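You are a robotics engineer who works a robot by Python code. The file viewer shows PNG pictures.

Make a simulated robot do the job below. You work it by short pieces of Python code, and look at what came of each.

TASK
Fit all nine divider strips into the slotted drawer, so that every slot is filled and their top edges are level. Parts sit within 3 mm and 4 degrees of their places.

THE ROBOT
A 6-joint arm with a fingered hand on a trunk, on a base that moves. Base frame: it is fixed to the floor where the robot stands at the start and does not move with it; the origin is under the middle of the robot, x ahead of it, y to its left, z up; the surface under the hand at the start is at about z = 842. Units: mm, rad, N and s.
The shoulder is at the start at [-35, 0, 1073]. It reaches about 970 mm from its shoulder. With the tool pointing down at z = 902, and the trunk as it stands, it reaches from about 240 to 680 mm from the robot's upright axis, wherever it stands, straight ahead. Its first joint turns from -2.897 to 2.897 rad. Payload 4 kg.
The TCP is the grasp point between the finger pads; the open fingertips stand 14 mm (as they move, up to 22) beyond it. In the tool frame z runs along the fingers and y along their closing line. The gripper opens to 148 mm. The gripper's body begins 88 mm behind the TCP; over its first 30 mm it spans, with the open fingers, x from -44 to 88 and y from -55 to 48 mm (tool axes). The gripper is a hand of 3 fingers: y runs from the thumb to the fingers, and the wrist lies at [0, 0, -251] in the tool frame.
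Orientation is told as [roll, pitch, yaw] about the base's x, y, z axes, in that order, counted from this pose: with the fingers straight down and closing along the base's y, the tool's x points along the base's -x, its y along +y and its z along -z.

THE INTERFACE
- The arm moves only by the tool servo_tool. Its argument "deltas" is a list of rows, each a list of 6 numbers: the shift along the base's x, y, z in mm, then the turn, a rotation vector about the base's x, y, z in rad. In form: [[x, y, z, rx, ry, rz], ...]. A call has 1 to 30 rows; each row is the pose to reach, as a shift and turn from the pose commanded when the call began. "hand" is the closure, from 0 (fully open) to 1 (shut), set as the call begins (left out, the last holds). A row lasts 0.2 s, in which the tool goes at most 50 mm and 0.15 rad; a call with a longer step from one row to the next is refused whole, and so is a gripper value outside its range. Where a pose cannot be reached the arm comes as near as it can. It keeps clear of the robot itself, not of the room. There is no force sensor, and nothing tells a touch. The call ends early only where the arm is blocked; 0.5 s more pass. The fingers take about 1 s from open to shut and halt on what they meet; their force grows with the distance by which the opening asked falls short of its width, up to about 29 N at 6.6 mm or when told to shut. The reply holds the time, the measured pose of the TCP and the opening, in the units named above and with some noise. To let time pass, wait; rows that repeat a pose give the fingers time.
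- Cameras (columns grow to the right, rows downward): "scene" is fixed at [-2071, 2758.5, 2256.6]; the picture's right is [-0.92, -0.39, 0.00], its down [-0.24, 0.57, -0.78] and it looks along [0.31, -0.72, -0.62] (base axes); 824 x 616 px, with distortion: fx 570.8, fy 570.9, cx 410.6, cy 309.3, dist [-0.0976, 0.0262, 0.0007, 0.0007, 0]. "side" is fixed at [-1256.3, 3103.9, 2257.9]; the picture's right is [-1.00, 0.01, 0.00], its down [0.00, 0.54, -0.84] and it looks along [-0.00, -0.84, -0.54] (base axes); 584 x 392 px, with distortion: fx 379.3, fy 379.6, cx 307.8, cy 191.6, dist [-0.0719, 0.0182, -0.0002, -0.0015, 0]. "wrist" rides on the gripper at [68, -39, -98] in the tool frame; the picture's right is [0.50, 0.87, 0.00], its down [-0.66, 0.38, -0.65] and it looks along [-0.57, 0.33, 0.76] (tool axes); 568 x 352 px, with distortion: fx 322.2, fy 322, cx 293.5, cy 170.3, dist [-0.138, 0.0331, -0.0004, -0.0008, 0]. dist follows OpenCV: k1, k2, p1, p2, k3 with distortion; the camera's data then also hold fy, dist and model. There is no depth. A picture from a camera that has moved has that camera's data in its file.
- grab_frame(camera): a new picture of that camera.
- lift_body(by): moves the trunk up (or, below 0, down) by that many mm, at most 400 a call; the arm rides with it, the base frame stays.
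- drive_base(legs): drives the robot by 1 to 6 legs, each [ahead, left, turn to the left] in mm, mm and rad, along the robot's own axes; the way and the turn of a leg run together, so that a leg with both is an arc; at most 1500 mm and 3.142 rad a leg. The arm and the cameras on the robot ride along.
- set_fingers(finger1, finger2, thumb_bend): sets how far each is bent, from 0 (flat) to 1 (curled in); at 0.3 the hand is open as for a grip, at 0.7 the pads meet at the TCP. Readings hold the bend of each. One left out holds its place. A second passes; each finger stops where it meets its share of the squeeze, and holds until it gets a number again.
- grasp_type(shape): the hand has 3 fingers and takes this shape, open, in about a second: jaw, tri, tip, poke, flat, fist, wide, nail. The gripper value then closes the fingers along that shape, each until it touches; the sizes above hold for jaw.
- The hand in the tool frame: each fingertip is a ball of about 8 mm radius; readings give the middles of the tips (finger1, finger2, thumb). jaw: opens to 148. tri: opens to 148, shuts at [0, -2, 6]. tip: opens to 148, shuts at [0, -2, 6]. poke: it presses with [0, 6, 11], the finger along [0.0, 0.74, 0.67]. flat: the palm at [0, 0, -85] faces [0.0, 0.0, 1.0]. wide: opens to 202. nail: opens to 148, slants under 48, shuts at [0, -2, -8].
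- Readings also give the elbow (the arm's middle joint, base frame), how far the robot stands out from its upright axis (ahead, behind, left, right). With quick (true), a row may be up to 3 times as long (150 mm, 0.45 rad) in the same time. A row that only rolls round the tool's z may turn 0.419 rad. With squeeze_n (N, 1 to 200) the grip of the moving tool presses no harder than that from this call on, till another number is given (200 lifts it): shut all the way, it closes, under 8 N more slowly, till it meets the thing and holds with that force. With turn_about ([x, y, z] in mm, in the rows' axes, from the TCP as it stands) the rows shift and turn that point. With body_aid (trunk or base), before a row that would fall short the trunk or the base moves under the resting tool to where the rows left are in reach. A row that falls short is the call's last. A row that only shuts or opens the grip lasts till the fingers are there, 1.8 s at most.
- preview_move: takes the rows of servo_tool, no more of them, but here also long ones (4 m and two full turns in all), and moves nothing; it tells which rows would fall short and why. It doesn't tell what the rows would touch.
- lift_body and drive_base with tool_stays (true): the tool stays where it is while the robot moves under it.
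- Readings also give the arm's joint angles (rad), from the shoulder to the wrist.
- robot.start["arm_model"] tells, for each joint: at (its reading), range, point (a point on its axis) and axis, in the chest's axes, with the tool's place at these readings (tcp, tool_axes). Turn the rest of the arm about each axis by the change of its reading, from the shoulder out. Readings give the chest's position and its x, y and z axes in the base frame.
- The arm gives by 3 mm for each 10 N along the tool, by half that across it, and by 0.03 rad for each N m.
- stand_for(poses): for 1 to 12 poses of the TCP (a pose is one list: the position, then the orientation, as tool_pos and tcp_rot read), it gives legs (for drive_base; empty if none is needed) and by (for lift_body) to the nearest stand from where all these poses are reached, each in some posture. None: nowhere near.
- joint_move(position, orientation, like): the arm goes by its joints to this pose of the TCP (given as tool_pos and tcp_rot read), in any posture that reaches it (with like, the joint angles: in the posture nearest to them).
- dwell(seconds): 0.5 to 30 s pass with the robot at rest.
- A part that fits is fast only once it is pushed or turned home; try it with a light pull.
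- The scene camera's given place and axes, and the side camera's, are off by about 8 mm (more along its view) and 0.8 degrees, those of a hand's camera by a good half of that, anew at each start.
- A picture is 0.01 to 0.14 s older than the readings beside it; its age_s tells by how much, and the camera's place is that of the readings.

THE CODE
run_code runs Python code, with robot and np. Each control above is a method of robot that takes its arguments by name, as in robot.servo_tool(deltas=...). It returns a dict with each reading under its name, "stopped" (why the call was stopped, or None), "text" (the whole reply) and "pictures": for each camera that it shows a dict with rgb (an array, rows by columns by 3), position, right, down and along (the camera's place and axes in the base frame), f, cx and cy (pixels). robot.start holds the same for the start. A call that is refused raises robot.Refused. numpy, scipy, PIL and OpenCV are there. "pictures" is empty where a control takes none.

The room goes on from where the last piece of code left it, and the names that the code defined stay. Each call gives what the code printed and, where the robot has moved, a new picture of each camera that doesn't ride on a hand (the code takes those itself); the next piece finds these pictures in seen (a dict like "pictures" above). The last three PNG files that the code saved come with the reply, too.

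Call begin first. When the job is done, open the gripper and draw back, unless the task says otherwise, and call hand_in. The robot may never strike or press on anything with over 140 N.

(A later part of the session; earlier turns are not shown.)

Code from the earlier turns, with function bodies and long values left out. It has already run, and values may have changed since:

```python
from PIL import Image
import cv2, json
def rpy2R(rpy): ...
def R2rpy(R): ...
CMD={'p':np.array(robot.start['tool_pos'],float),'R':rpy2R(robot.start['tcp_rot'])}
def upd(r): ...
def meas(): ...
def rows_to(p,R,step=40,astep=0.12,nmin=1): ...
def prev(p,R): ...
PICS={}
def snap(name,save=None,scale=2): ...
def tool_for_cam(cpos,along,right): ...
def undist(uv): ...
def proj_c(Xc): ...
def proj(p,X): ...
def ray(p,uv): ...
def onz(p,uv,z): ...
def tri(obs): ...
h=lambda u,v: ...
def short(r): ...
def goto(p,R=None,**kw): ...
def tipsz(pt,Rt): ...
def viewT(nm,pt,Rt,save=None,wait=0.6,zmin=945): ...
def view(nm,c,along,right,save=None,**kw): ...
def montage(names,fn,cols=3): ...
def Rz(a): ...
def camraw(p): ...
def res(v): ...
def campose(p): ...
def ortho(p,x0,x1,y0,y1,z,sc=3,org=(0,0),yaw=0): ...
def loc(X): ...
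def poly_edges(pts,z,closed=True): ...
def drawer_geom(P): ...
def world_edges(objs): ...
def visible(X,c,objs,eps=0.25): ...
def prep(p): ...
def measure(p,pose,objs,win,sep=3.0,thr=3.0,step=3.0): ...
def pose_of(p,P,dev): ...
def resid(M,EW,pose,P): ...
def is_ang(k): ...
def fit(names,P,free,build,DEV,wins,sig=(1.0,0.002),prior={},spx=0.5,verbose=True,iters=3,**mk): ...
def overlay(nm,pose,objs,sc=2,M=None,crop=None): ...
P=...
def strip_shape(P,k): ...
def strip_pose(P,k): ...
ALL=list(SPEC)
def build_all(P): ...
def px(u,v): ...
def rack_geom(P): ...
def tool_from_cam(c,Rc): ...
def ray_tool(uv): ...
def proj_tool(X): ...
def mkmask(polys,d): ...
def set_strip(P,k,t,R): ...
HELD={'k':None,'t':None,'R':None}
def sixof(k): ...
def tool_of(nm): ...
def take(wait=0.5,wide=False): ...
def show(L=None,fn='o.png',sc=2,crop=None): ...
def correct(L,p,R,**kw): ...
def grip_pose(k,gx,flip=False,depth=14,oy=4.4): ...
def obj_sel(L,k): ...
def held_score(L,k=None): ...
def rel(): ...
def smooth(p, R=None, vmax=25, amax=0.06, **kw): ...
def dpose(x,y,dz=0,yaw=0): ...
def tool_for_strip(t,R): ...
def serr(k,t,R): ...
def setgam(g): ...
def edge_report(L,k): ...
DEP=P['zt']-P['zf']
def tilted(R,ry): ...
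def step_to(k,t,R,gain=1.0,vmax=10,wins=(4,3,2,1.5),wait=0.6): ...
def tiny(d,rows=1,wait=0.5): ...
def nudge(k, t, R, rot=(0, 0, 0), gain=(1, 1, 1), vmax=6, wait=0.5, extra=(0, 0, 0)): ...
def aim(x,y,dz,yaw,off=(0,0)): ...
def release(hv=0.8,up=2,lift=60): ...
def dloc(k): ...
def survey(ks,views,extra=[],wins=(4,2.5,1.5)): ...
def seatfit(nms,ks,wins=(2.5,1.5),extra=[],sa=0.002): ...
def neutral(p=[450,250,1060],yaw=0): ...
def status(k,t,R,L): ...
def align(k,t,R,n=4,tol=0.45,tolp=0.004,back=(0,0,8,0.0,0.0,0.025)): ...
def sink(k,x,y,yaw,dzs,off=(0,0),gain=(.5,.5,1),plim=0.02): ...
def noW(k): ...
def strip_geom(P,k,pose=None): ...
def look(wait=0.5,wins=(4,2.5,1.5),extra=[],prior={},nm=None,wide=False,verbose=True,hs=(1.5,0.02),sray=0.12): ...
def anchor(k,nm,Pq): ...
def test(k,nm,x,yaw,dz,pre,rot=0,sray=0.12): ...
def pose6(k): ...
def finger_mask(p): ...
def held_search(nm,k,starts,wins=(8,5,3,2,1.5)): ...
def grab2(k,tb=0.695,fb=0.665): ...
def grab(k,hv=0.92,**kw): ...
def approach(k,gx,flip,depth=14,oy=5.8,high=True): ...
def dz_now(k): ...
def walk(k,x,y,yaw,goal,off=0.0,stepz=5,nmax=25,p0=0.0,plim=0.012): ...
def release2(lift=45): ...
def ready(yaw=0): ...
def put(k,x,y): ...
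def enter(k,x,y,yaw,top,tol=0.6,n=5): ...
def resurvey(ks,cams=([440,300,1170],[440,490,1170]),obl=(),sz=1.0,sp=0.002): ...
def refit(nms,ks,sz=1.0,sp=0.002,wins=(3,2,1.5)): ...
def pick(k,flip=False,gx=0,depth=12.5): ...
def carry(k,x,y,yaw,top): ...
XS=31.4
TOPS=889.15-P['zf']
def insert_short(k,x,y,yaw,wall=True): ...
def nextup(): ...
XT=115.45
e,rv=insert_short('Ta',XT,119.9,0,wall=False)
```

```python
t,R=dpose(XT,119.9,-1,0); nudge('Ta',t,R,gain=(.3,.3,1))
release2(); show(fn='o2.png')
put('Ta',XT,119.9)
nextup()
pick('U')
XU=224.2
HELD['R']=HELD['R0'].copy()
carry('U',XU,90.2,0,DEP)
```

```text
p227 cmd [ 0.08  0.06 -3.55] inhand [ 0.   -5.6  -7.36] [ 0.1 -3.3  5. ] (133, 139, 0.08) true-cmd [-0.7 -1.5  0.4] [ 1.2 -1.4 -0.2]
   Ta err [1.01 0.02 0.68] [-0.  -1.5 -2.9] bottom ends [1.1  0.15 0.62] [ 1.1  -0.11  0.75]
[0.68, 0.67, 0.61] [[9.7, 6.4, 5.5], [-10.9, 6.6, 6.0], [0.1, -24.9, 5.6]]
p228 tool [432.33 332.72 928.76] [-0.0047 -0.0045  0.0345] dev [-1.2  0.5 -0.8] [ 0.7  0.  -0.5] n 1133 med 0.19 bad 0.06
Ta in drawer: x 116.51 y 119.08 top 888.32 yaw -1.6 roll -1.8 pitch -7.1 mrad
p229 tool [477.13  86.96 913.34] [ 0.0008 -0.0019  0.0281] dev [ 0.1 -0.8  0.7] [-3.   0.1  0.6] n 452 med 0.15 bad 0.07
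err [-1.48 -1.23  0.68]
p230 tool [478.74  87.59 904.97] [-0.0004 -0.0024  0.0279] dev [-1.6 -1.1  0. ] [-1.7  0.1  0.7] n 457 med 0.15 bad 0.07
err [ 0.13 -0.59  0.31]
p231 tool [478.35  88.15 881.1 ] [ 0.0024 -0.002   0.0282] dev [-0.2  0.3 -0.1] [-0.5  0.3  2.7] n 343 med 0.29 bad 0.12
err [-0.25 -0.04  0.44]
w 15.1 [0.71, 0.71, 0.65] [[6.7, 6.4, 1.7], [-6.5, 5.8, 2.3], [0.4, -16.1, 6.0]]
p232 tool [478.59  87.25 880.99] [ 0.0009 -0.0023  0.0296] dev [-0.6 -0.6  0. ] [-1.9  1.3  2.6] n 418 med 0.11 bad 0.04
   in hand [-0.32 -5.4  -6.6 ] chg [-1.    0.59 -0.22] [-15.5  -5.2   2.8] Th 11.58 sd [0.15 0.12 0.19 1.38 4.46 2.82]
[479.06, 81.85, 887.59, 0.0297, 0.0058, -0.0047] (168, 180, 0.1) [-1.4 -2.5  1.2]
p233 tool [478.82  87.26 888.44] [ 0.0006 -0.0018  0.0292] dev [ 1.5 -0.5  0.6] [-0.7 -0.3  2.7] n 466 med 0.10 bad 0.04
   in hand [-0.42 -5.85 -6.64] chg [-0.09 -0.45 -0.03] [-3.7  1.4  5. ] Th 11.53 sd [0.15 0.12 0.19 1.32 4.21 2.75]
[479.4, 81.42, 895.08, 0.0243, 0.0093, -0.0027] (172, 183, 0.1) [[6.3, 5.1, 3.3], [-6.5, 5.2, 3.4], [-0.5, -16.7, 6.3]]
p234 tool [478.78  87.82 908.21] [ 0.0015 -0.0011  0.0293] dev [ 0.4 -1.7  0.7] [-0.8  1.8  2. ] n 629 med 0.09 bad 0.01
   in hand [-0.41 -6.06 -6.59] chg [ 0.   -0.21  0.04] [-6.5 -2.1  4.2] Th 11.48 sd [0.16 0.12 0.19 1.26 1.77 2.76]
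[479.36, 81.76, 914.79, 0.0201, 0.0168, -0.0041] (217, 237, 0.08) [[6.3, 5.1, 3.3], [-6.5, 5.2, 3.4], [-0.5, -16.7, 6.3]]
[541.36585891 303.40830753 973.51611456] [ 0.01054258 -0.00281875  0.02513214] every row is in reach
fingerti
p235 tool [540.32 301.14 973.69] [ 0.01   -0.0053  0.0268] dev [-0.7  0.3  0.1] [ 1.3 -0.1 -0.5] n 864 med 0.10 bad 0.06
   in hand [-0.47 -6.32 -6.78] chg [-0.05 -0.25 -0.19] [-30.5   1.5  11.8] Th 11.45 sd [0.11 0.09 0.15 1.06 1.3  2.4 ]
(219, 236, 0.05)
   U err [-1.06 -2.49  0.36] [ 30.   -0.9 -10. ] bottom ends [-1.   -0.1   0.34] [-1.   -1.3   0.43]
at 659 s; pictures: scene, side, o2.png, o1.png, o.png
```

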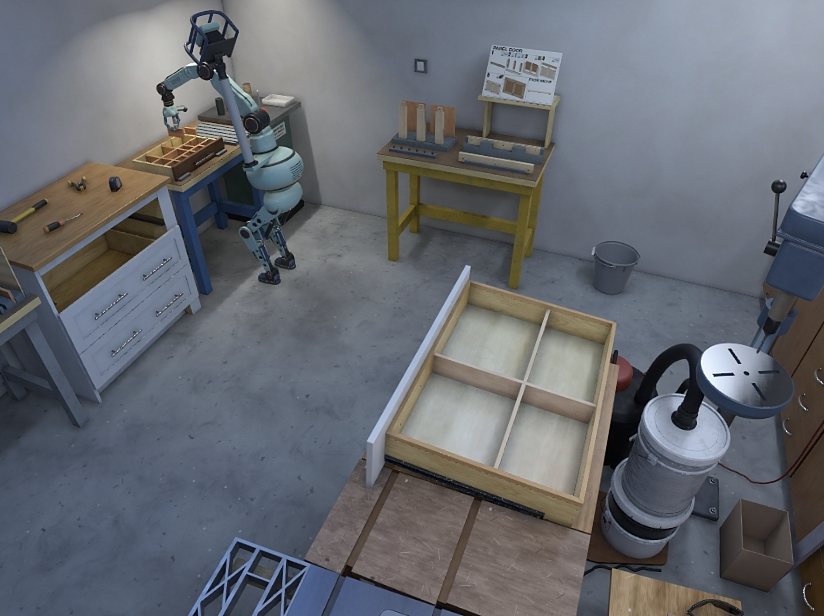

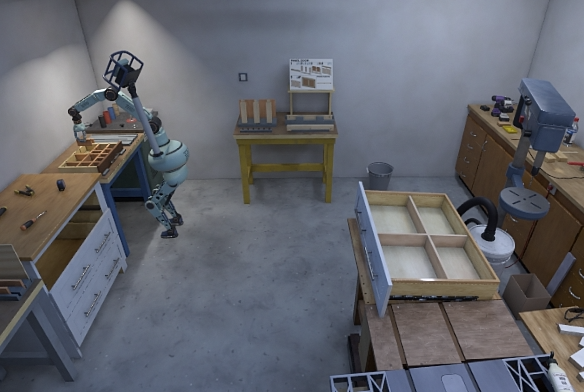

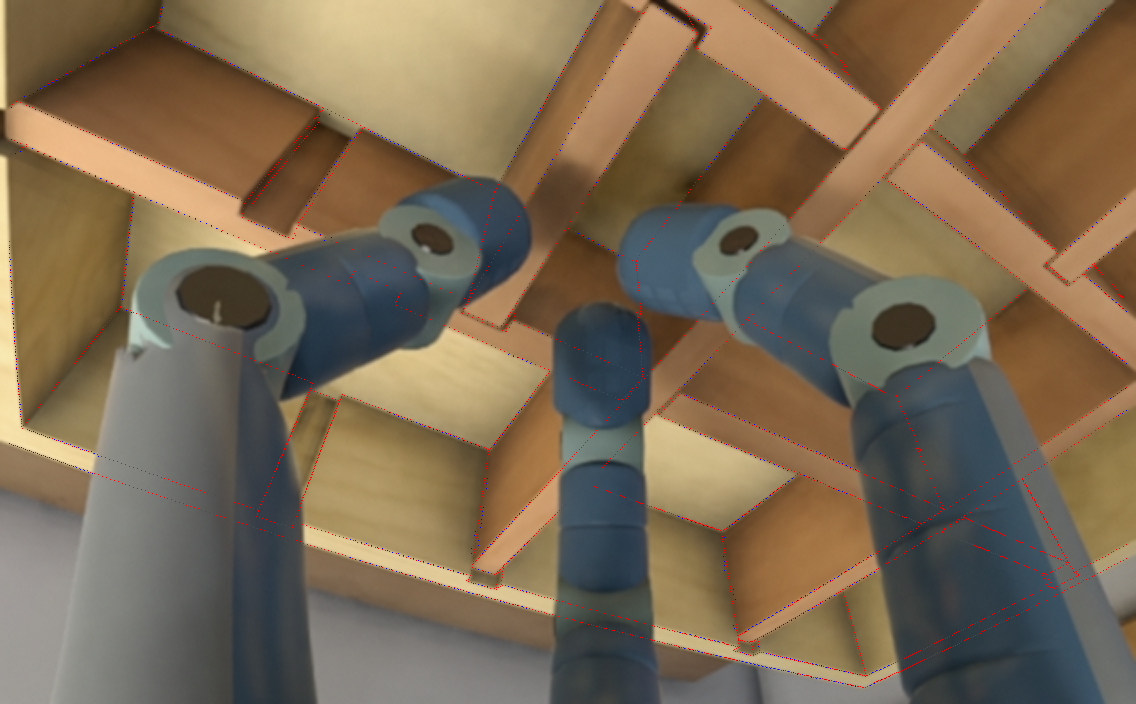

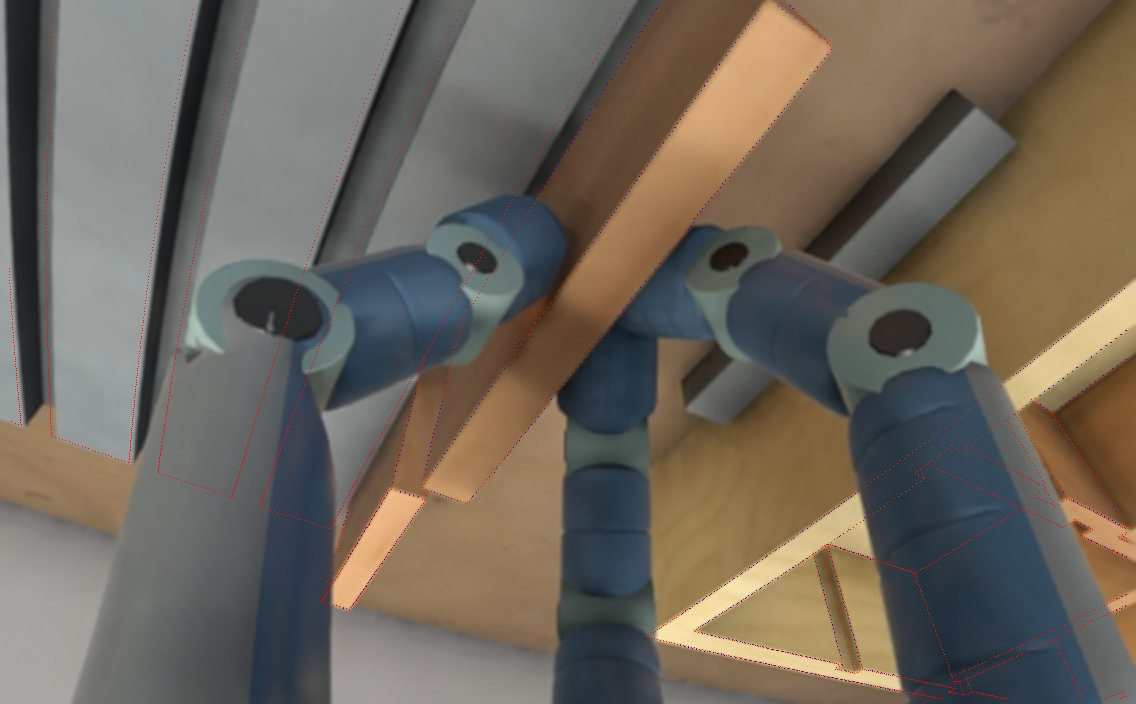

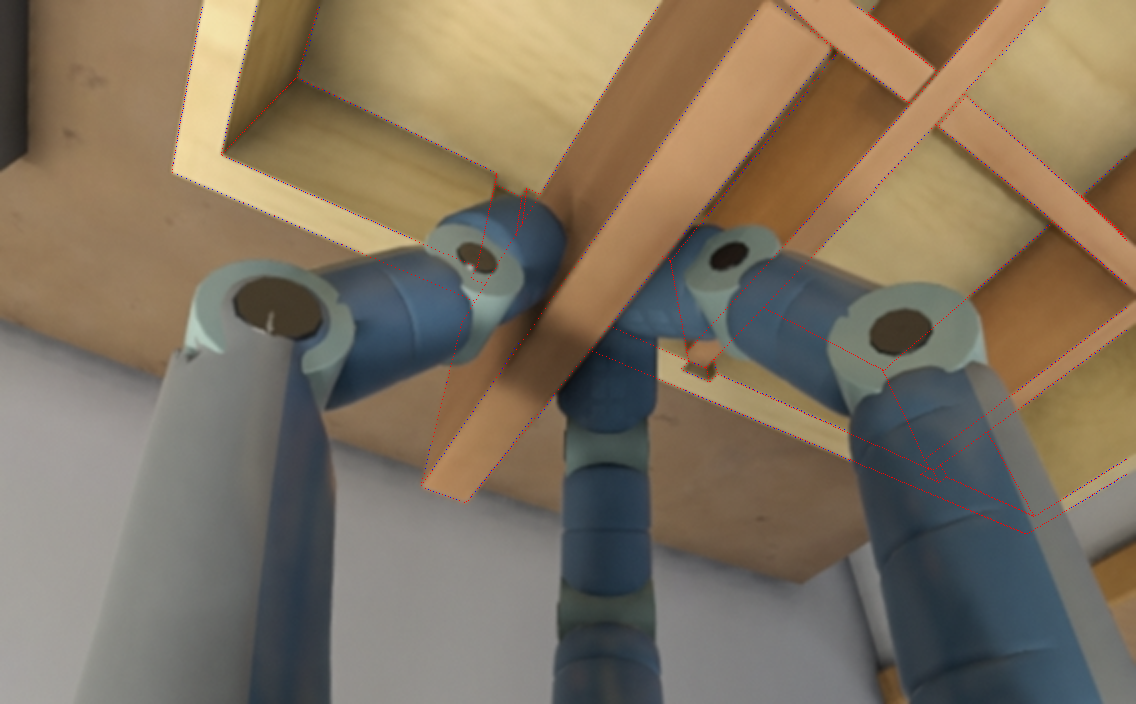

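```python
put('Ta',116.2,119.5)
e,rv=insert_short('U',XU,90.2,0,wall=True)
if e[2]<1.5 and abs(rv[1])<0.02:
    ok=sink('U',XU,90.2,0,[49,41,33,25,17,9,2],gain=(.35,.4,1),plim=0.025); print(ok,dz_now('U'))
```

```text
p236 inhand [-0.47 -6.34 -6.72] [-0.5 -1.9  0. ] (226, 244, 0.08) true-cmd [-1.  -1.4  0.7] [-1.7 -5.6  4.8]
   U err [0.12 0.84 0.48] [-0.7 -4.9  3.1] bottom ends [0.42 0.61 0.19] [0.42 0.98 0.78]
p237 inhand [-0.47 -6.35 -6.74] [-0.6 -2.1  0.1] (227, 245, 0.09) true-cmd [-1.1 -1.4  0.6] [ 1.6 -1.2 -0.4]
   U err [-0.14  0.17 -0.03] [ 3.3  3.  -4.7] bottom ends [-0.32  0.65  0.16] [-0.32  0.09 -0.21]
p238 cmd [ 0.25 -0.26 -4.97] inhand [-0.48 -6.35 -6.73] [-0.4 -2.3  0. ] (218, 244, 0.1) true-cmd [-1.2 -1.1  0.6] [ 1.6 -1.5 -0.5]
   U err [ 0.    0.23 -0.03] [ 3.1  2.5 -4.7] bottom ends [-0.14  0.7   0.12] [-0.15  0.14 -0.18]
p239 cmd [ 0.09 -0.25 -1.74] inhand [-0.48 -6.34 -6.7 ] [-0.3 -2.5 -0. ] (219, 244, 0.11) true-cmd [-1.8 -2.1  0.6] [ 1.5 -1.8 -0.5]
   U err [-0.53 -1.02  0.43] [ 2.9  2.  -4.6] bottom ends [-0.65 -0.58  0.55] [-0.65 -1.13  0.31]
p240 cmd [ 0.39  0.51 -0.35] inhand [-0.48 -6.35 -6.71] [-0.4 -2.8  0.1] (221, 244, 0.09) true-cmd [-0.9 -1.5  0.7] [ 1.8 -1.7 -0.3]
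   U err [0.78 0.05 0.19] [ 3.3  1.8 -4.5] bottom ends [0.67 0.52 0.3 ] [ 0.67 -0.03  0.08]
p241 cmd [-0.4  -0.15 -0.15] inhand [-0.48 -6.35 -6.71] [-0.4 -2.6  0.1] (221, 244, 0.1) true-cmd [-0.5 -1.3  0.9] [ 1.7 -1.8 -0.3]
   U err [0.77 0.07 0.21] [ 3.2  1.9 -4.6] bottom ends [0.66 0.54 0.32] [ 0.66 -0.01  0.1 ]
p242 cmd [-0.4  -0.16 -0.17] inhand [-0.48 -6.35 -6.71] [-0.5 -2.4 -0. ] (220, 244, 0.1) true-cmd [-0.6 -1.3  0.6] [ 1.8 -1.8 -0.3]
   U err [ 0.3  -0.02 -0.17] [ 3.4  2.1 -4.4] bottom ends [ 0.17  0.44 -0.05] [ 0.17 -0.08 -0.3 ]
p243 cmd [-0.09 -0.09 -5.13] inhand [-0.47 -6.35 -6.7 ] [-0.4 -3.   0.2] (217, 243, 0.09) true-cmd [-1.4 -1.5  0.3] [ 1.6 -1.3 -0.3]
   U err [-0.59 -0.31 -0.33] [ 3.1  2.1 -4.7] bottom ends [-0.71  0.16 -0.2 ] [-0.71 -0.41 -0.45]
p244 cmd [ 0.43  0.07 -1.37] inhand [-0.48 -6.36 -6.71] [-0.6 -2.8  0.2] (220, 245, 0.1) true-cmd [-0.8 -1.1 -0.1] [ 1.6 -1.7 -0.3]
   U err [ 0.44  0.11 -0.37] [ 3.2  1.9 -4.7] bottom ends [ 0.33  0.58 -0.26] [ 0.33  0.02 -0.49]
p245 cmd [-0.16 -0.15 -4.13] inhand [-0.51 -6.3  -6.64] [ 3.2  1.6 -9.4] (222, 249, 0.1) true-cmd [-1.4 -1.4  0.2] [ 1.3 -1.4  0.1]
   U err [-0.26 -0.25  0.15] [-0.9  6.7  5.3] bottom ends [-0.66 -0.62  0.55] [-0.66  0.01 -0.25]
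p246 cmd [ 0.23  0.12 -7.36] inhand [-0.62 -5.71 -6.83] [-0.1 13.9 -9.7] (206, 235, 0.07) true-cmd [-0.7 -2.1  0.6] [-0.  -0.7  0.1]
   U err [ 0.77 -0.22  0.65] [ 1.  19.8  5.3] bottom ends [-0.41 -0.48  1.84] [-0.43  0.16 -0.52]
p247 cmd [ 0.15  0.06 -8.66] inhand [-0.47 -5.83 -6.78] [-3.9 -4.7 -3.6] (200, 225, 0.06) true-cmd [-0.9 -2.   1.3] [ 0.6 -1.1  0. ]
   U err [ 0.51 -0.18  0.6 ] [ 5.7  0.7 -0.5] bottom ends [0.47 0.19 0.64] [0.47 0.14 0.55]
p248 cmd [-0.16 -0.07 -8.6 ] inhand [-0.47 -6.05 -6.63] [-4.1 -6.1 -2.9] (203, 225, 0.08) true-cmd [-1.3 -1.7  1.4] [ 0.5 -0.2  0.3]
   U err [ 0.   -0.16 -0.06] [ 5.7  0.1 -0.9] bottom ends [-0.    0.24 -0.06] [-0.    0.13 -0.07]
p249 cmd [ 0.   -0.07 -7.94] inhand [-0.52 -6.05 -6.56] [-9.4 -3.5 -3.1] (199, 224, 0.08) true-cmd [-1.  -2.   1.4] [1.2 0.1 0.6]
   U err [ 0.38 -0.54 -0.06] [11.7  3.  -0.4] bottom ends [0.2  0.18 0.13] [ 0.2   0.13 -0.23]
p250 cmd [-0.07 -0.06 -7.95] inhand [-0.38 -6.08 -6.52] [-13.1  -8.5  -3. ] (206, 228, 0.1) true-cmd [-0.9 -2.1  0.9] [ 1.3 -0.9  0.2]
   U err [ 0.24 -0.74 -0.56] [15.5 -2.8 -0.8] bottom ends [ 0.41  0.23 -0.72] [ 0.41  0.13 -0.38]
p251 cmd [-0.14 -0.07 -7.45] inhand [-0.44 -6.04 -6.49] [-9.2 -5.2 -2.8] (207, 220, 0.1) true-cmd [-0.9 -1.8 -0.3] [1.3 0.5 1.2]
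   U err [ 0.11 -0.53 -1.2 ] [11.6  1.7 -0.1] bottom ends [ 0.01  0.18 -1.09] [ 0.01  0.16 -1.3 ]
p252 cmd [-0.   -0.07 -5.8 ] inhand [-0.45 -6.09 -6.46] [-11.3  -5.3  -3.9] (207, 218, 0.1) true-cmd [-1.  -1.9  0.5] [1.7 0.4 1.4]
   U err [ 0.07 -0.71  0.78] [14.1  1.6  1.2] bottom ends [-0.02  0.06  0.88] [-0.02  0.2   0.69]
True 2.7853553331210605
at 682 s; pictures: scene, side
```

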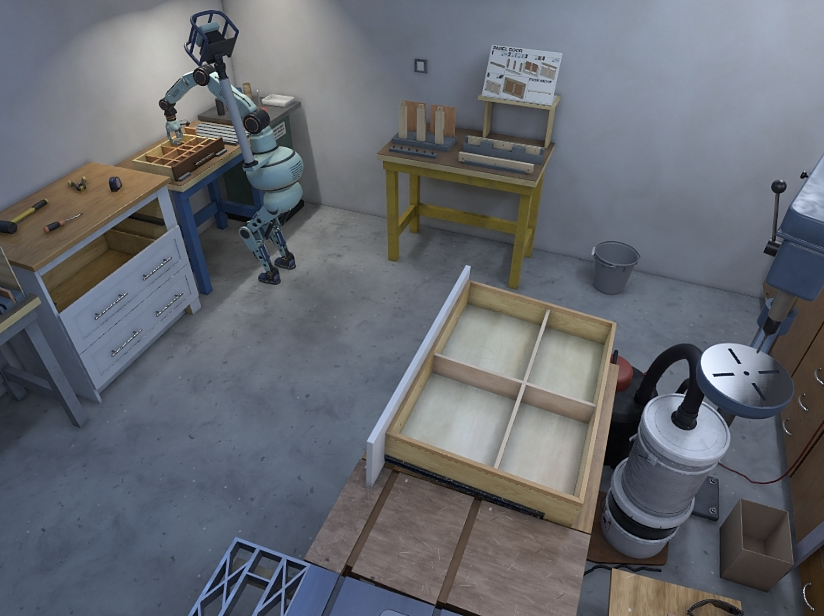

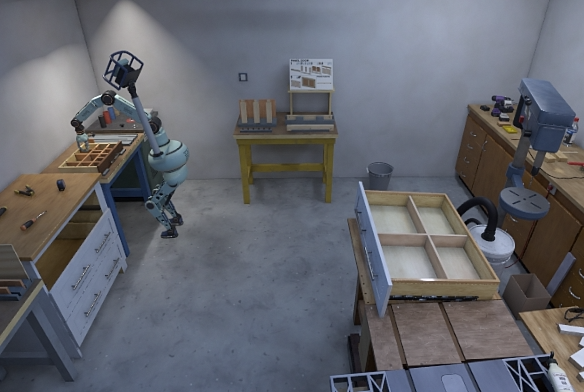

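```python
t,R=dpose(XU,90.2,-1,0); nudge('U',t,R,gain=(.3,0,1),extra=(0,.4,0))
release2(); show(fn='o2.png')
put('U',XU,90.1)
nextup()
gp,gR=grip_pose('Tb',0,False,12.5,5.8)
for dz in (0,30,70,110): print(dz,prev(gp+[0,0,dz],gR)[:200])
```

```text
p253 cmd [ 0.01  0.4  -3.79] inhand [-0.51 -6.01 -6.58] [ 0.5 -6.8 -4.2] (208, 222, 0.11) true-cmd [-1.3 -1.6  1.3] [ 0.7 -0.   1.6]
   U err [-0.12  0.03  0.91] [ 1.3 -0.4  1.7] bottom ends [-0.1   0.01  0.88] [-0.1   0.21  0.93]
[0.67, 0.67, 0.61] [[11.1, 6.1, 6.5], [-11.5, 5.8, 6.8], [0.1, -25.6, 6.3]]
p254 tool [541.11 305.63 928.51] [-0.017   0.0018  0.0329] dev [-1.3 -0.7 -1. ] [ 1.3 -1.3  0.7] n 654 med 0.15 bad 0.04
U in drawer: x 224.08 y 90.73 top 886.73 yaw -0.4 roll -2.3 pitch -1.6 mrad
0 every row is in reach
fingertips at the last pose, as now bent (base frame): [[608.0, 102.0, 875.0], [648.0, 103.0, 875.0], [629.0, 68.0, 875.0]]
30 every row is in reach
fingertips at the last pose, as now bent (base frame): [[608.0, 102.0, 905.0], [648.0, 103.0, 905.0], [629.0, 68.0, 905.0]]
70 every row is in reach
fingertips at the last pose, as now bent (base frame): [[608.0, 102.0, 945.0], [648.0, 103.0, 945.0], [629.0, 68.0, 945.0]]
110 every row is in reach
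fingertips at the last pose, as now bent (base frame): [[608.0, 102.0, 985.0], [648.0, 103.0, 985.0], [629.0, 68.0, 985.0]]
at 690 s; pictures: scene, side, o2.png
```

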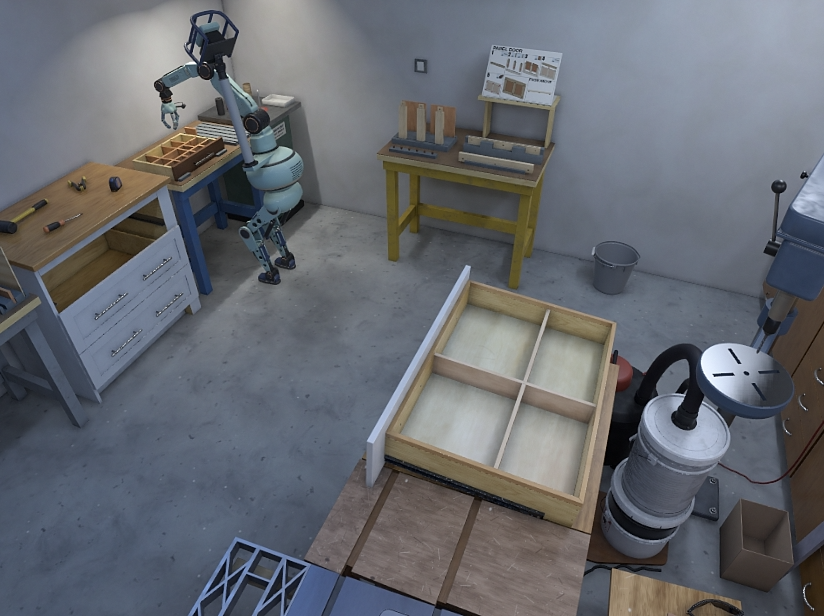

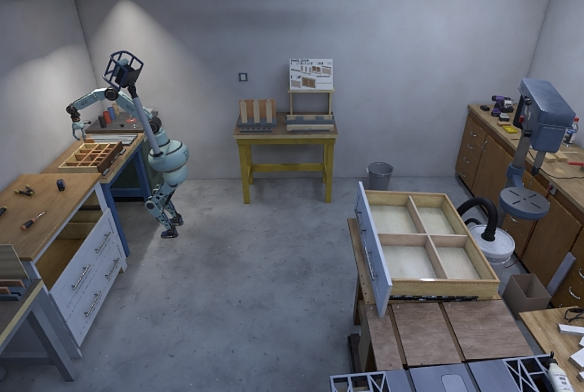

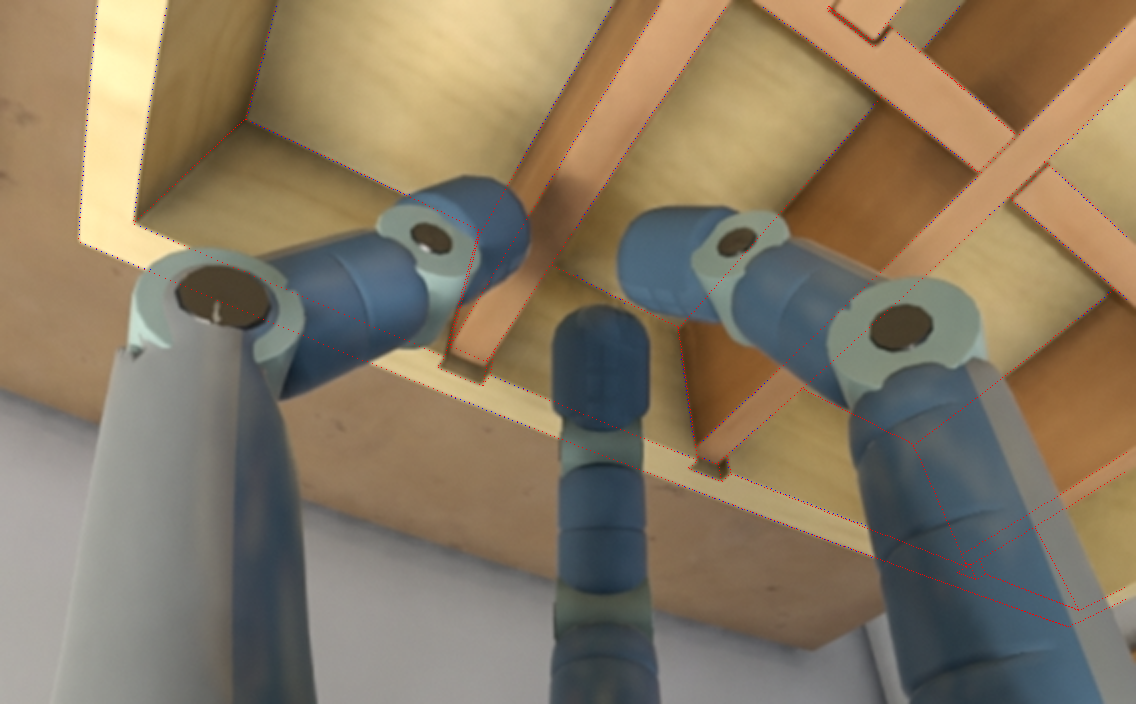

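```python
pick('Tb')
HELD['R']=HELD['R0'].copy()
carry('Tb',XT,60.3,0,TOPS)
```

```text
p255 tool [628.27  89.62 913.39] [ 0.     -0.0021  0.0321] dev [ 0.6 -0.6  0.5] [ 0.1  0.6 -0.1] n 135 med 0.11 bad 0.03
err [-0.31 -2.73  0.74]
p256 tool [628.53  92.37 904.52] [-0.0015 -0.0042  0.0313] dev [ 0.4 -0.4 -0.7] [-0.3  0.4 -1. ] n 135 med 0.09 bad 0.01
err [-0.06  0.02 -0.13]
p257 tool [628.24  92.83 879.75] [-0.0019 -0.0031  0.0321] dev [ 1.1 -1.5 -1.1] [0.6 0.7 0.5] n 138 med 0.13 bad 0.11
err [-0.34  0.48 -0.9 ]
w 15.2 [0.71, 0.71, 0.65] [[5.8, 6.5, 2.8], [-7.6, 6.2, 2.0], [-0.1, -15.6, 6.0]]
p258 tool [627.28  93.43 879.83] [-0.0038 -0.0039  0.0316] dev [ 0.1 -0.7 -0.8] [-0.2 -0.1 -0.1] n 213 med 0.10 bad 0.06
   in hand [-0.53 -5.38 -8.03] chg [-0.12  1.95 -1.39] [12.5  2.1 -1.7] Th 11.54 sd [0.21 0.51 0.33 1.48 3.79 1.83]
[627.95, 88.1, 887.88, 0.0299, -0.0137, 0.0021] (156, 176, 0.13) [-1.7 -1.6 -0.2]
p259 tool [627.11  92.86 887.02] [-0.0018 -0.0039  0.0321] dev [-0.2  0.1 -0.8] [-0.6  0.1  0.2] n 262 med 0.10 bad 0.06
   in hand [-0.5  -5.85 -8.05] chg [ 0.04 -0.47 -0.03] [-11.3 -12.6   2.3] Th 11.51 sd [0.21 0.49 0.34 1.42 1.71 1.74]
[627.76, 87.04, 895.09, 0.0281, -0.0004, -0.0104] (195, 213, 0.11) [[5.6, 5.0, 2.7], [-6.9, 5.0, 1.2], [-0.5, -16.5, 6.3]]
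p260 tool [626.93  92.21 908.01] [ 0.0001 -0.0013  0.0334] dev [-0.7  0.3 -0.3] [-0.2  0.3  0.8] n 306 med 0.12 bad 0.05
   in hand [-0.52 -5.88 -8.1 ] chg [-0.02 -0.03 -0.04] [-3.3  5.6  1.8] Th 11.50 sd [0.19 0.4  0.35 1.22 1.94 1.45]
[627.64, 86.35, 916.11, 0.0276, 0.0048, -0.0022] (187, 208, 0.14) [[5.6, 5.0, 2.7], [-6.9, 5.0, 1.2], [-0.5, -16.5, 6.3]]
[433.3742402  270.19605198 965.7371132 ] [-0.00264917 -0.00391831  0.03134345] every row is in reach
fingerti
p261 tool [431.69 268.25 965.5 ] [-0.0009 -0.0036  0.0326] dev [-1.2  0.2 -1.2] [ 0.5  1.2 -0.3] n 1173 med 0.16 bad 0.09
   in hand [-0.72 -5.99 -8.13] chg [-0.2  -0.11 -0.03] [-9.7 -3.4  3.5] Th 11.47 sd [0.06 0.07 0.11 1.18 1.33 1.34]
(141, 159, 0.08)
   Tb err [-1.53 -2.02 -0.22] [11.5 -3.  -2.1] bottom ends [-1.34 -1.24 -0.35] [-1.34 -1.43 -0.08]
at 709 s; pictures: scene, side, o1.png, o.png
```

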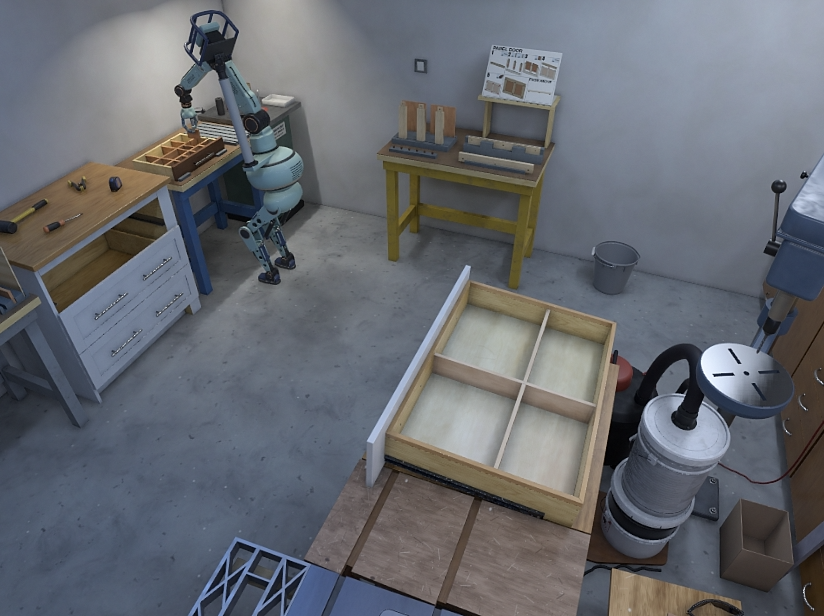

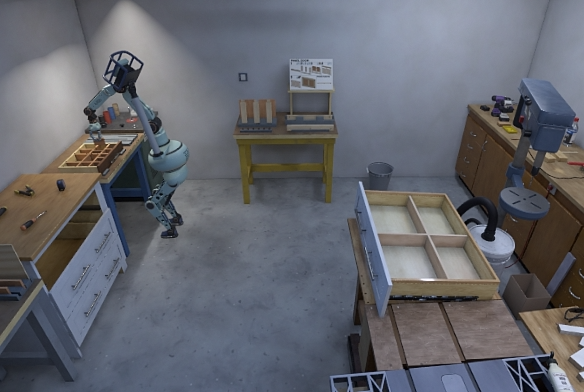

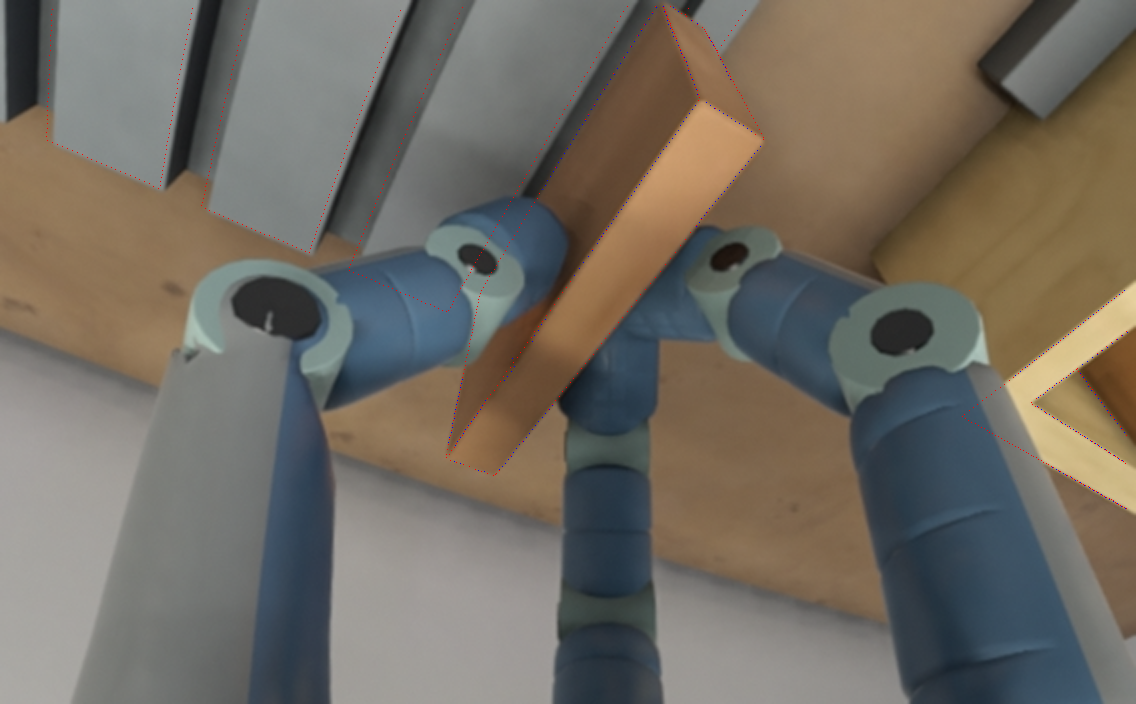

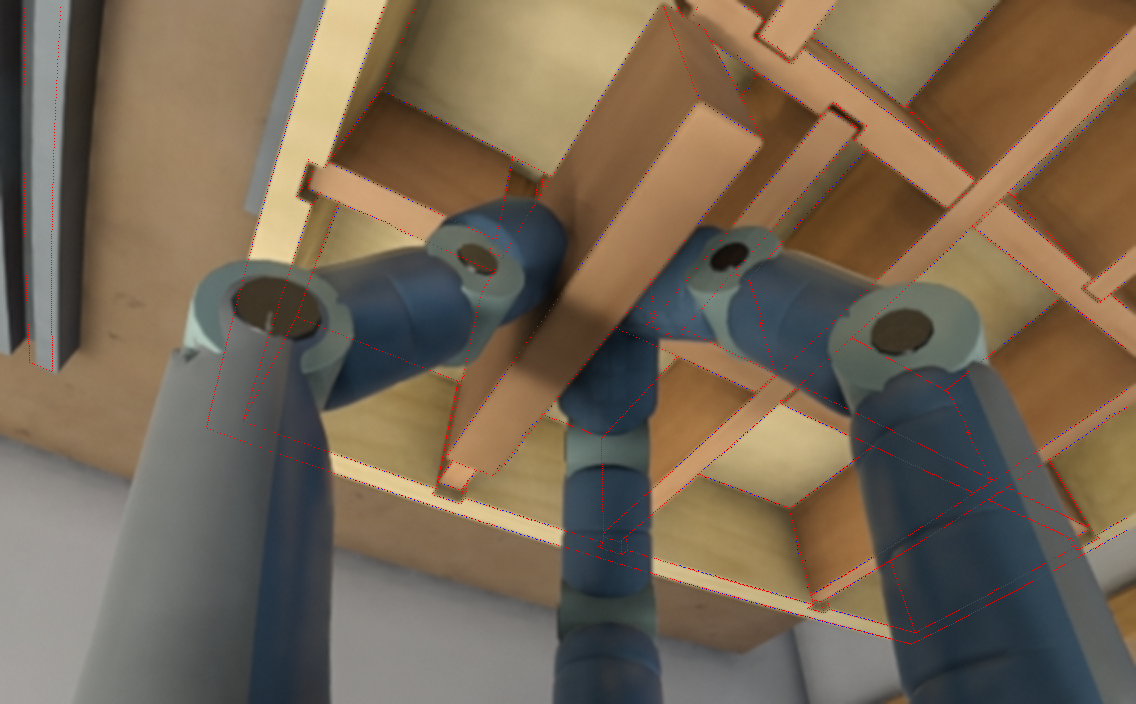

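```python
keepP=dict(P)
L=look(nm='p261',wins=(2,1.5),extra=['A_x','A_y','B_x','B_y','Ta_x','Ta_y','S4_x','S4_y','U_x','U_y'],prior={q:0.5 for q in ['A_x','A_y','B_x','B_y','Ta_x','Ta_y','S4_x','S4_y','U_x','U_y']})
for k in ('A','B','Ta','S4','U'): dloc(k)
qa=dloc('A');qb=dloc('B'); yT=(qa[1]-139.43+qb[1]-139.71)/2; xT=(qa[0]+qb[0])/2; print(xT,yT)
xT=(xT+XT)/2; yT=(yT+60.3)/2
e,rv=insert_short('Tb',xT,yT,0,wall=False)
if e[2]<1.5 and abs(rv[1])<0.02:
    ok=sink('Tb',xT,yT,0,[48,39,30,21,13,7,2],gain=(.35,.4,1),plim=0.035); print(ok,dz_now('Tb'))
```

```text
p261 tool [431.81 268.18 965.46] [-0.0005 -0.0033  0.0331] dev [-1.1  0.1 -1.3] [0.8 1.5 0.2] n 1178 med 0.14 bad 0.05
   in hand [-0.72 -5.99 -8.12] chg [-0.  0.  0.] [-0.  -0.1  0. ] Th 11.47 sd [0.19 0.07 0.12 1.19 1.33 1.38]
A in drawer: x 68.51 y 199.30 top 889.14 yaw 0.3 roll 0.2 pitch -0.4 mrad
B in drawer: x 162.63 y 199.97 top 889.11 yaw 0.3 roll -0.1 pitch 0.5 mrad
Ta in drawer: x 116.38 y 119.03 top 889.25 yaw -1.6 roll 0.0 pitch 0.0 mrad
S4 in drawer: x 31.61 y 89.42 top 889.25 yaw 13.3 roll 0.0 pitch 0.0 mrad
U in drawer: x 223.97 y 90.24 top 889.25 yaw -0.4 roll 0.0 pitch 0.0 mrad
A in drawer: x 68.51 y 199.30 top 889.14 yaw 0.3 roll 0.2 pitch -0.4 mrad
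B in drawer: x 162.63 y 199.97 top 889.11 yaw 0.3 roll -0.1 pitch 0.5 mrad
115.56755758415532 60.06211822283849
p262 inhand [-0.71 -6.02 -8.15] [-0.5  0.8 -0. ] (155, 175, 0.09) true-cmd [-2.1 -1.7  0.2] [-2.9  1.7  2.7]
   Tb err [-0.48  0.32  0.51] [-4.4  2.1  1. ] bottom ends [-0.61  0.    0.6 ] [-0.61  0.1   0.42]
p263 cmd [ 0.49 -0.04 -5.51] inhand [-0.7  -6.04 -8.17] [-0.7  1.7 -0.1] (155, 161, 0.07) true-cmd [-1.5 -2.2  0.7] [-3.1  1.3  2.7]
   Tb err [ 0.5  -0.27  0.5 ] [-4.5  2.6  1.1] bottom ends [ 0.35 -0.59  0.62] [ 0.35 -0.49  0.39]
p264 cmd [-0.21  0.32 -2.16] inhand [-0.7  -6.05 -8.18] [-0.7  1.7 -0.2] (155, 160, 0.08) true-cmd [-1.3 -2.5  0.5] [-3.   1.4  2.8]
   Tb err [ 0.55 -0.26  0.43] [-4.4  2.6  1.2] bottom ends [ 0.4  -0.58  0.54] [ 0.4  -0.46  0.31]
p265 cmd [-0.2   0.26 -5.73] inhand [-0.76 -5.78 -8.15] [ 7.3  4.2 -9.1] (172, 180, 0.12) true-cmd [-1.5 -2.1  1.1] [-4.   1.6  3.2]
   Tb err [0.23 0.78 0.55] [-13.4   5.4  10.5] bottom ends [-0.09 -0.49  0.8 ] [-0.09  0.45  0.32]
p266 cmd [ 0.03  0.01 -8.77] inhand [-0.91 -5.09 -8.3 ] [ 4.9  5.1 -0.6] (166, 174, 0.11) true-cmd [-1.5 -2.5  0.9] [-4.7  1.2  3.1]
   Tb err [ 0.35  1.   -0.13] [-11.7   5.8   1.9] bottom ends [0.   0.22 0.14] [ 0.    0.39 -0.38]
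p267 cmd [-0.   -0.12 -8.88] inhand [-0.85 -5.5  -8.31] [-7.8  4.3 -0.1] (133, 142, 0.08) true-cmd [-1.2 -2.6  0.3] [-3.5 -1.   3.3]
   Tb err [ 0.6   0.41 -0.54] [2.1 2.9 1.6] bottom ends [ 0.43  0.47 -0.41] [ 0.43  0.61 -0.67]
p268 cmd [-0.15 -0.22 -8.46] inhand [-0.84 -5.65 -8.31] [-8.2  8.4  0.1] (157, 165, 0.09) true-cmd [-1.7 -2.2 -0. ] [-4.  -0.3  3.5]
   Tb err [-0.04  0.41 -0.34] [2.  7.7 1.6] bottom ends [-0.5   0.45  0.01] [-0.51  0.59 -0.68]
p269 cmd [ 0.18 -0.21 -8.66] inhand [-0.76 -5.81 -8.33] [-7.6 -1.4  0.9] (148, 151, 0.07) true-cmd [-1.4 -1.6  0.3] [-4.8 -1.3  3.5]
   Tb err [0.35 0.64 0.37] [ 0.6 -3.   0.9] bottom ends [0.53 0.63 0.23] [0.53 0.72 0.51]
p270 cmd [-0.19 -0.27 -8.37] inhand [-0.78 -5.79 -8.22] [-10.7   3.   -0. ] (145, 150, 0.1) true-cmd [-1.2 -1.6 -0.3] [-5.3 -1.   3.5]
   Tb err [ 0.42  0.41 -0.76] [3.3 1.7 1.8] bottom ends [ 0.32  0.53 -0.68] [ 0.32  0.69 -0.83]
p271 cmd [-0.11 -0.24 -5.25] inhand [-0.71 -6.   -8.19] [-7.  -2.3  0. ] (136, 144, 0.1) true-cmd [-1.4 -0.9  0.4] [-5.5 -0.5  3.6]
   Tb err [-0.    0.65  0.68] [-0.6 -3.   1.9] bottom ends [0.18 0.53 0.55] [0.18 0.7  0.82]
p272 cmd [-0.06 -0.25 -5.69] inhand [-0.82 -5.93 -8.32] [-7.8 -5.5  1.2] (138, 140, 0.09) true-cmd [-1.2 -0.9  0.1] [-5.7 -0.5  3.5]
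   Tb err [ 0.23  0.49 -0.18] [ 0.1 -6.3  0.6] bottom ends [ 0.61  0.47 -0.46] [0.61 0.53 0.1 ]
True 1.820176746930997
at 725 s; pictures: scene, side
```

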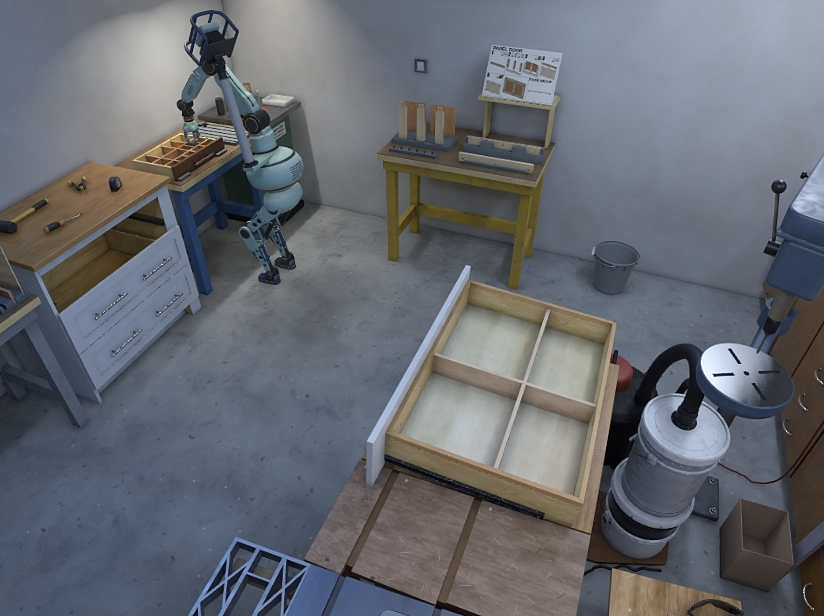

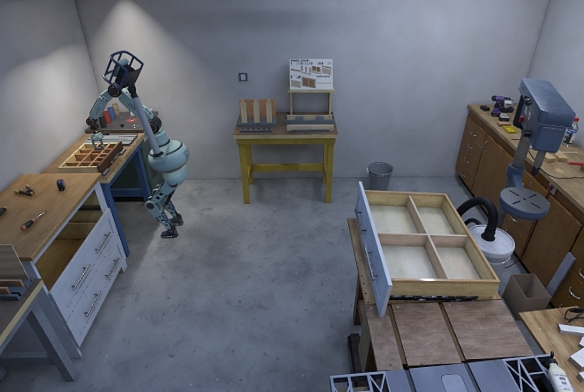

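```python
t,R=dpose(xT,yT,-1,0); nudge('Tb',t,R,gain=(.3,.3,1))
release2(); put('Tb',115.9,60.5)
nms=resurvey(ALL,obl=[([400,290,1020],[0,0,0]),([380,420,1020],[0,0,-0.4]),([440,440,1020],[0,0,-1.571]),([520,400,1020],[0,0,-2.2]),([490,430,1020],[0,0,-3.0]),([470,330,1020],[0,0,-3.6]),([450,330,1040],[0,0,-1.8])],cams=([450,290,1170],[450,490,1170],[455,402,1290]),sz=5,sp=0.01)
Image.fromarray(cv2.resize(PICS[nms[-1]]['rgb'],None,fx=2,fy=2,interpolation=cv2.INTER_CUBIC)).save('top.png')
montage(nms[:9],'m.png')
```

```text
p273 cmd [-0.18 -0.15 -2.82] inhand [-0.9  -6.03 -8.63] [-10.5 -17.1   5. ] (132, 138, 0.07) true-cmd [-0.3 -1.4  1. ] [-5.5 -0.1  3.9]
   Tb err [ 1.01 -0.31  1.3 ] [  3.1 -17.5  -2.5] bottom ends [ 2.06 -0.02  0.52] [ 2.05 -0.25  2.09]
[0.69, 0.68, 0.61] [[9.0, 5.3, 5.8], [-11.4, 7.2, 6.2], [0.4, -25.1, 5.7]]
p274 tool [432.43 271.9  927.03] [-0.0177 -0.0008  0.036 ] dev [-1.   0.1 -0. ] [ 0.5 -3.  -0.2] n 1019 med 0.19 bad 0.07
Tb in drawer: x 116.37 y 59.43 top 887.74 yaw -0.5 roll -1.8 pitch -13.5 mrad
win 3 n 20336 med|r| 0.094 >1px 0.038
win 2 n 20118 med|r| 0.091 >1px 0.021
win 1.5 n 20040 med|r| 0.09 >1px 0.016
A in drawer: x 68.40 y 199.88 top 889.28 yaw 0.9 roll 0.5 pitch -0.9 mrad
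B in drawer: x 162.31 y 200.10 top 889.25 yaw 0.8 roll -0.4 pitch 0.1 mrad
M2 in drawer: x 140.46 y 174.96 top 889.16 yaw -0.3 roll 0.4 pitch 0.4 mrad
M4 in drawer: x 140.63 y 314.99 top 889.03 yaw -0.3 roll -0.6 pitch -0.7 mrad
S2 in drawer: x 32.04 y 244.87 top 889.24 yaw 6.3 roll 0.1 pitch 3.9 mrad
S4 in drawer: x 31.91 y 90.15 top 889.15 yaw -1.1 roll 0.1 pitch -0.5 mrad
Ta in drawer: x 116.28 y 120.09 top 889.23 yaw 4.0 roll 0.1 pitch 1.0 mrad
U in drawer: x 223.73 y 90.17 top 889.05 yaw 4.5 roll 0.0 pitch -1.2 mrad
Tb in drawer: x 115.91 y 59.31 top 889.19 yaw 5.6 roll 0.1 pitch -1.1 mrad
at 765 s; pictures: scene, side, top.png, m.png
```

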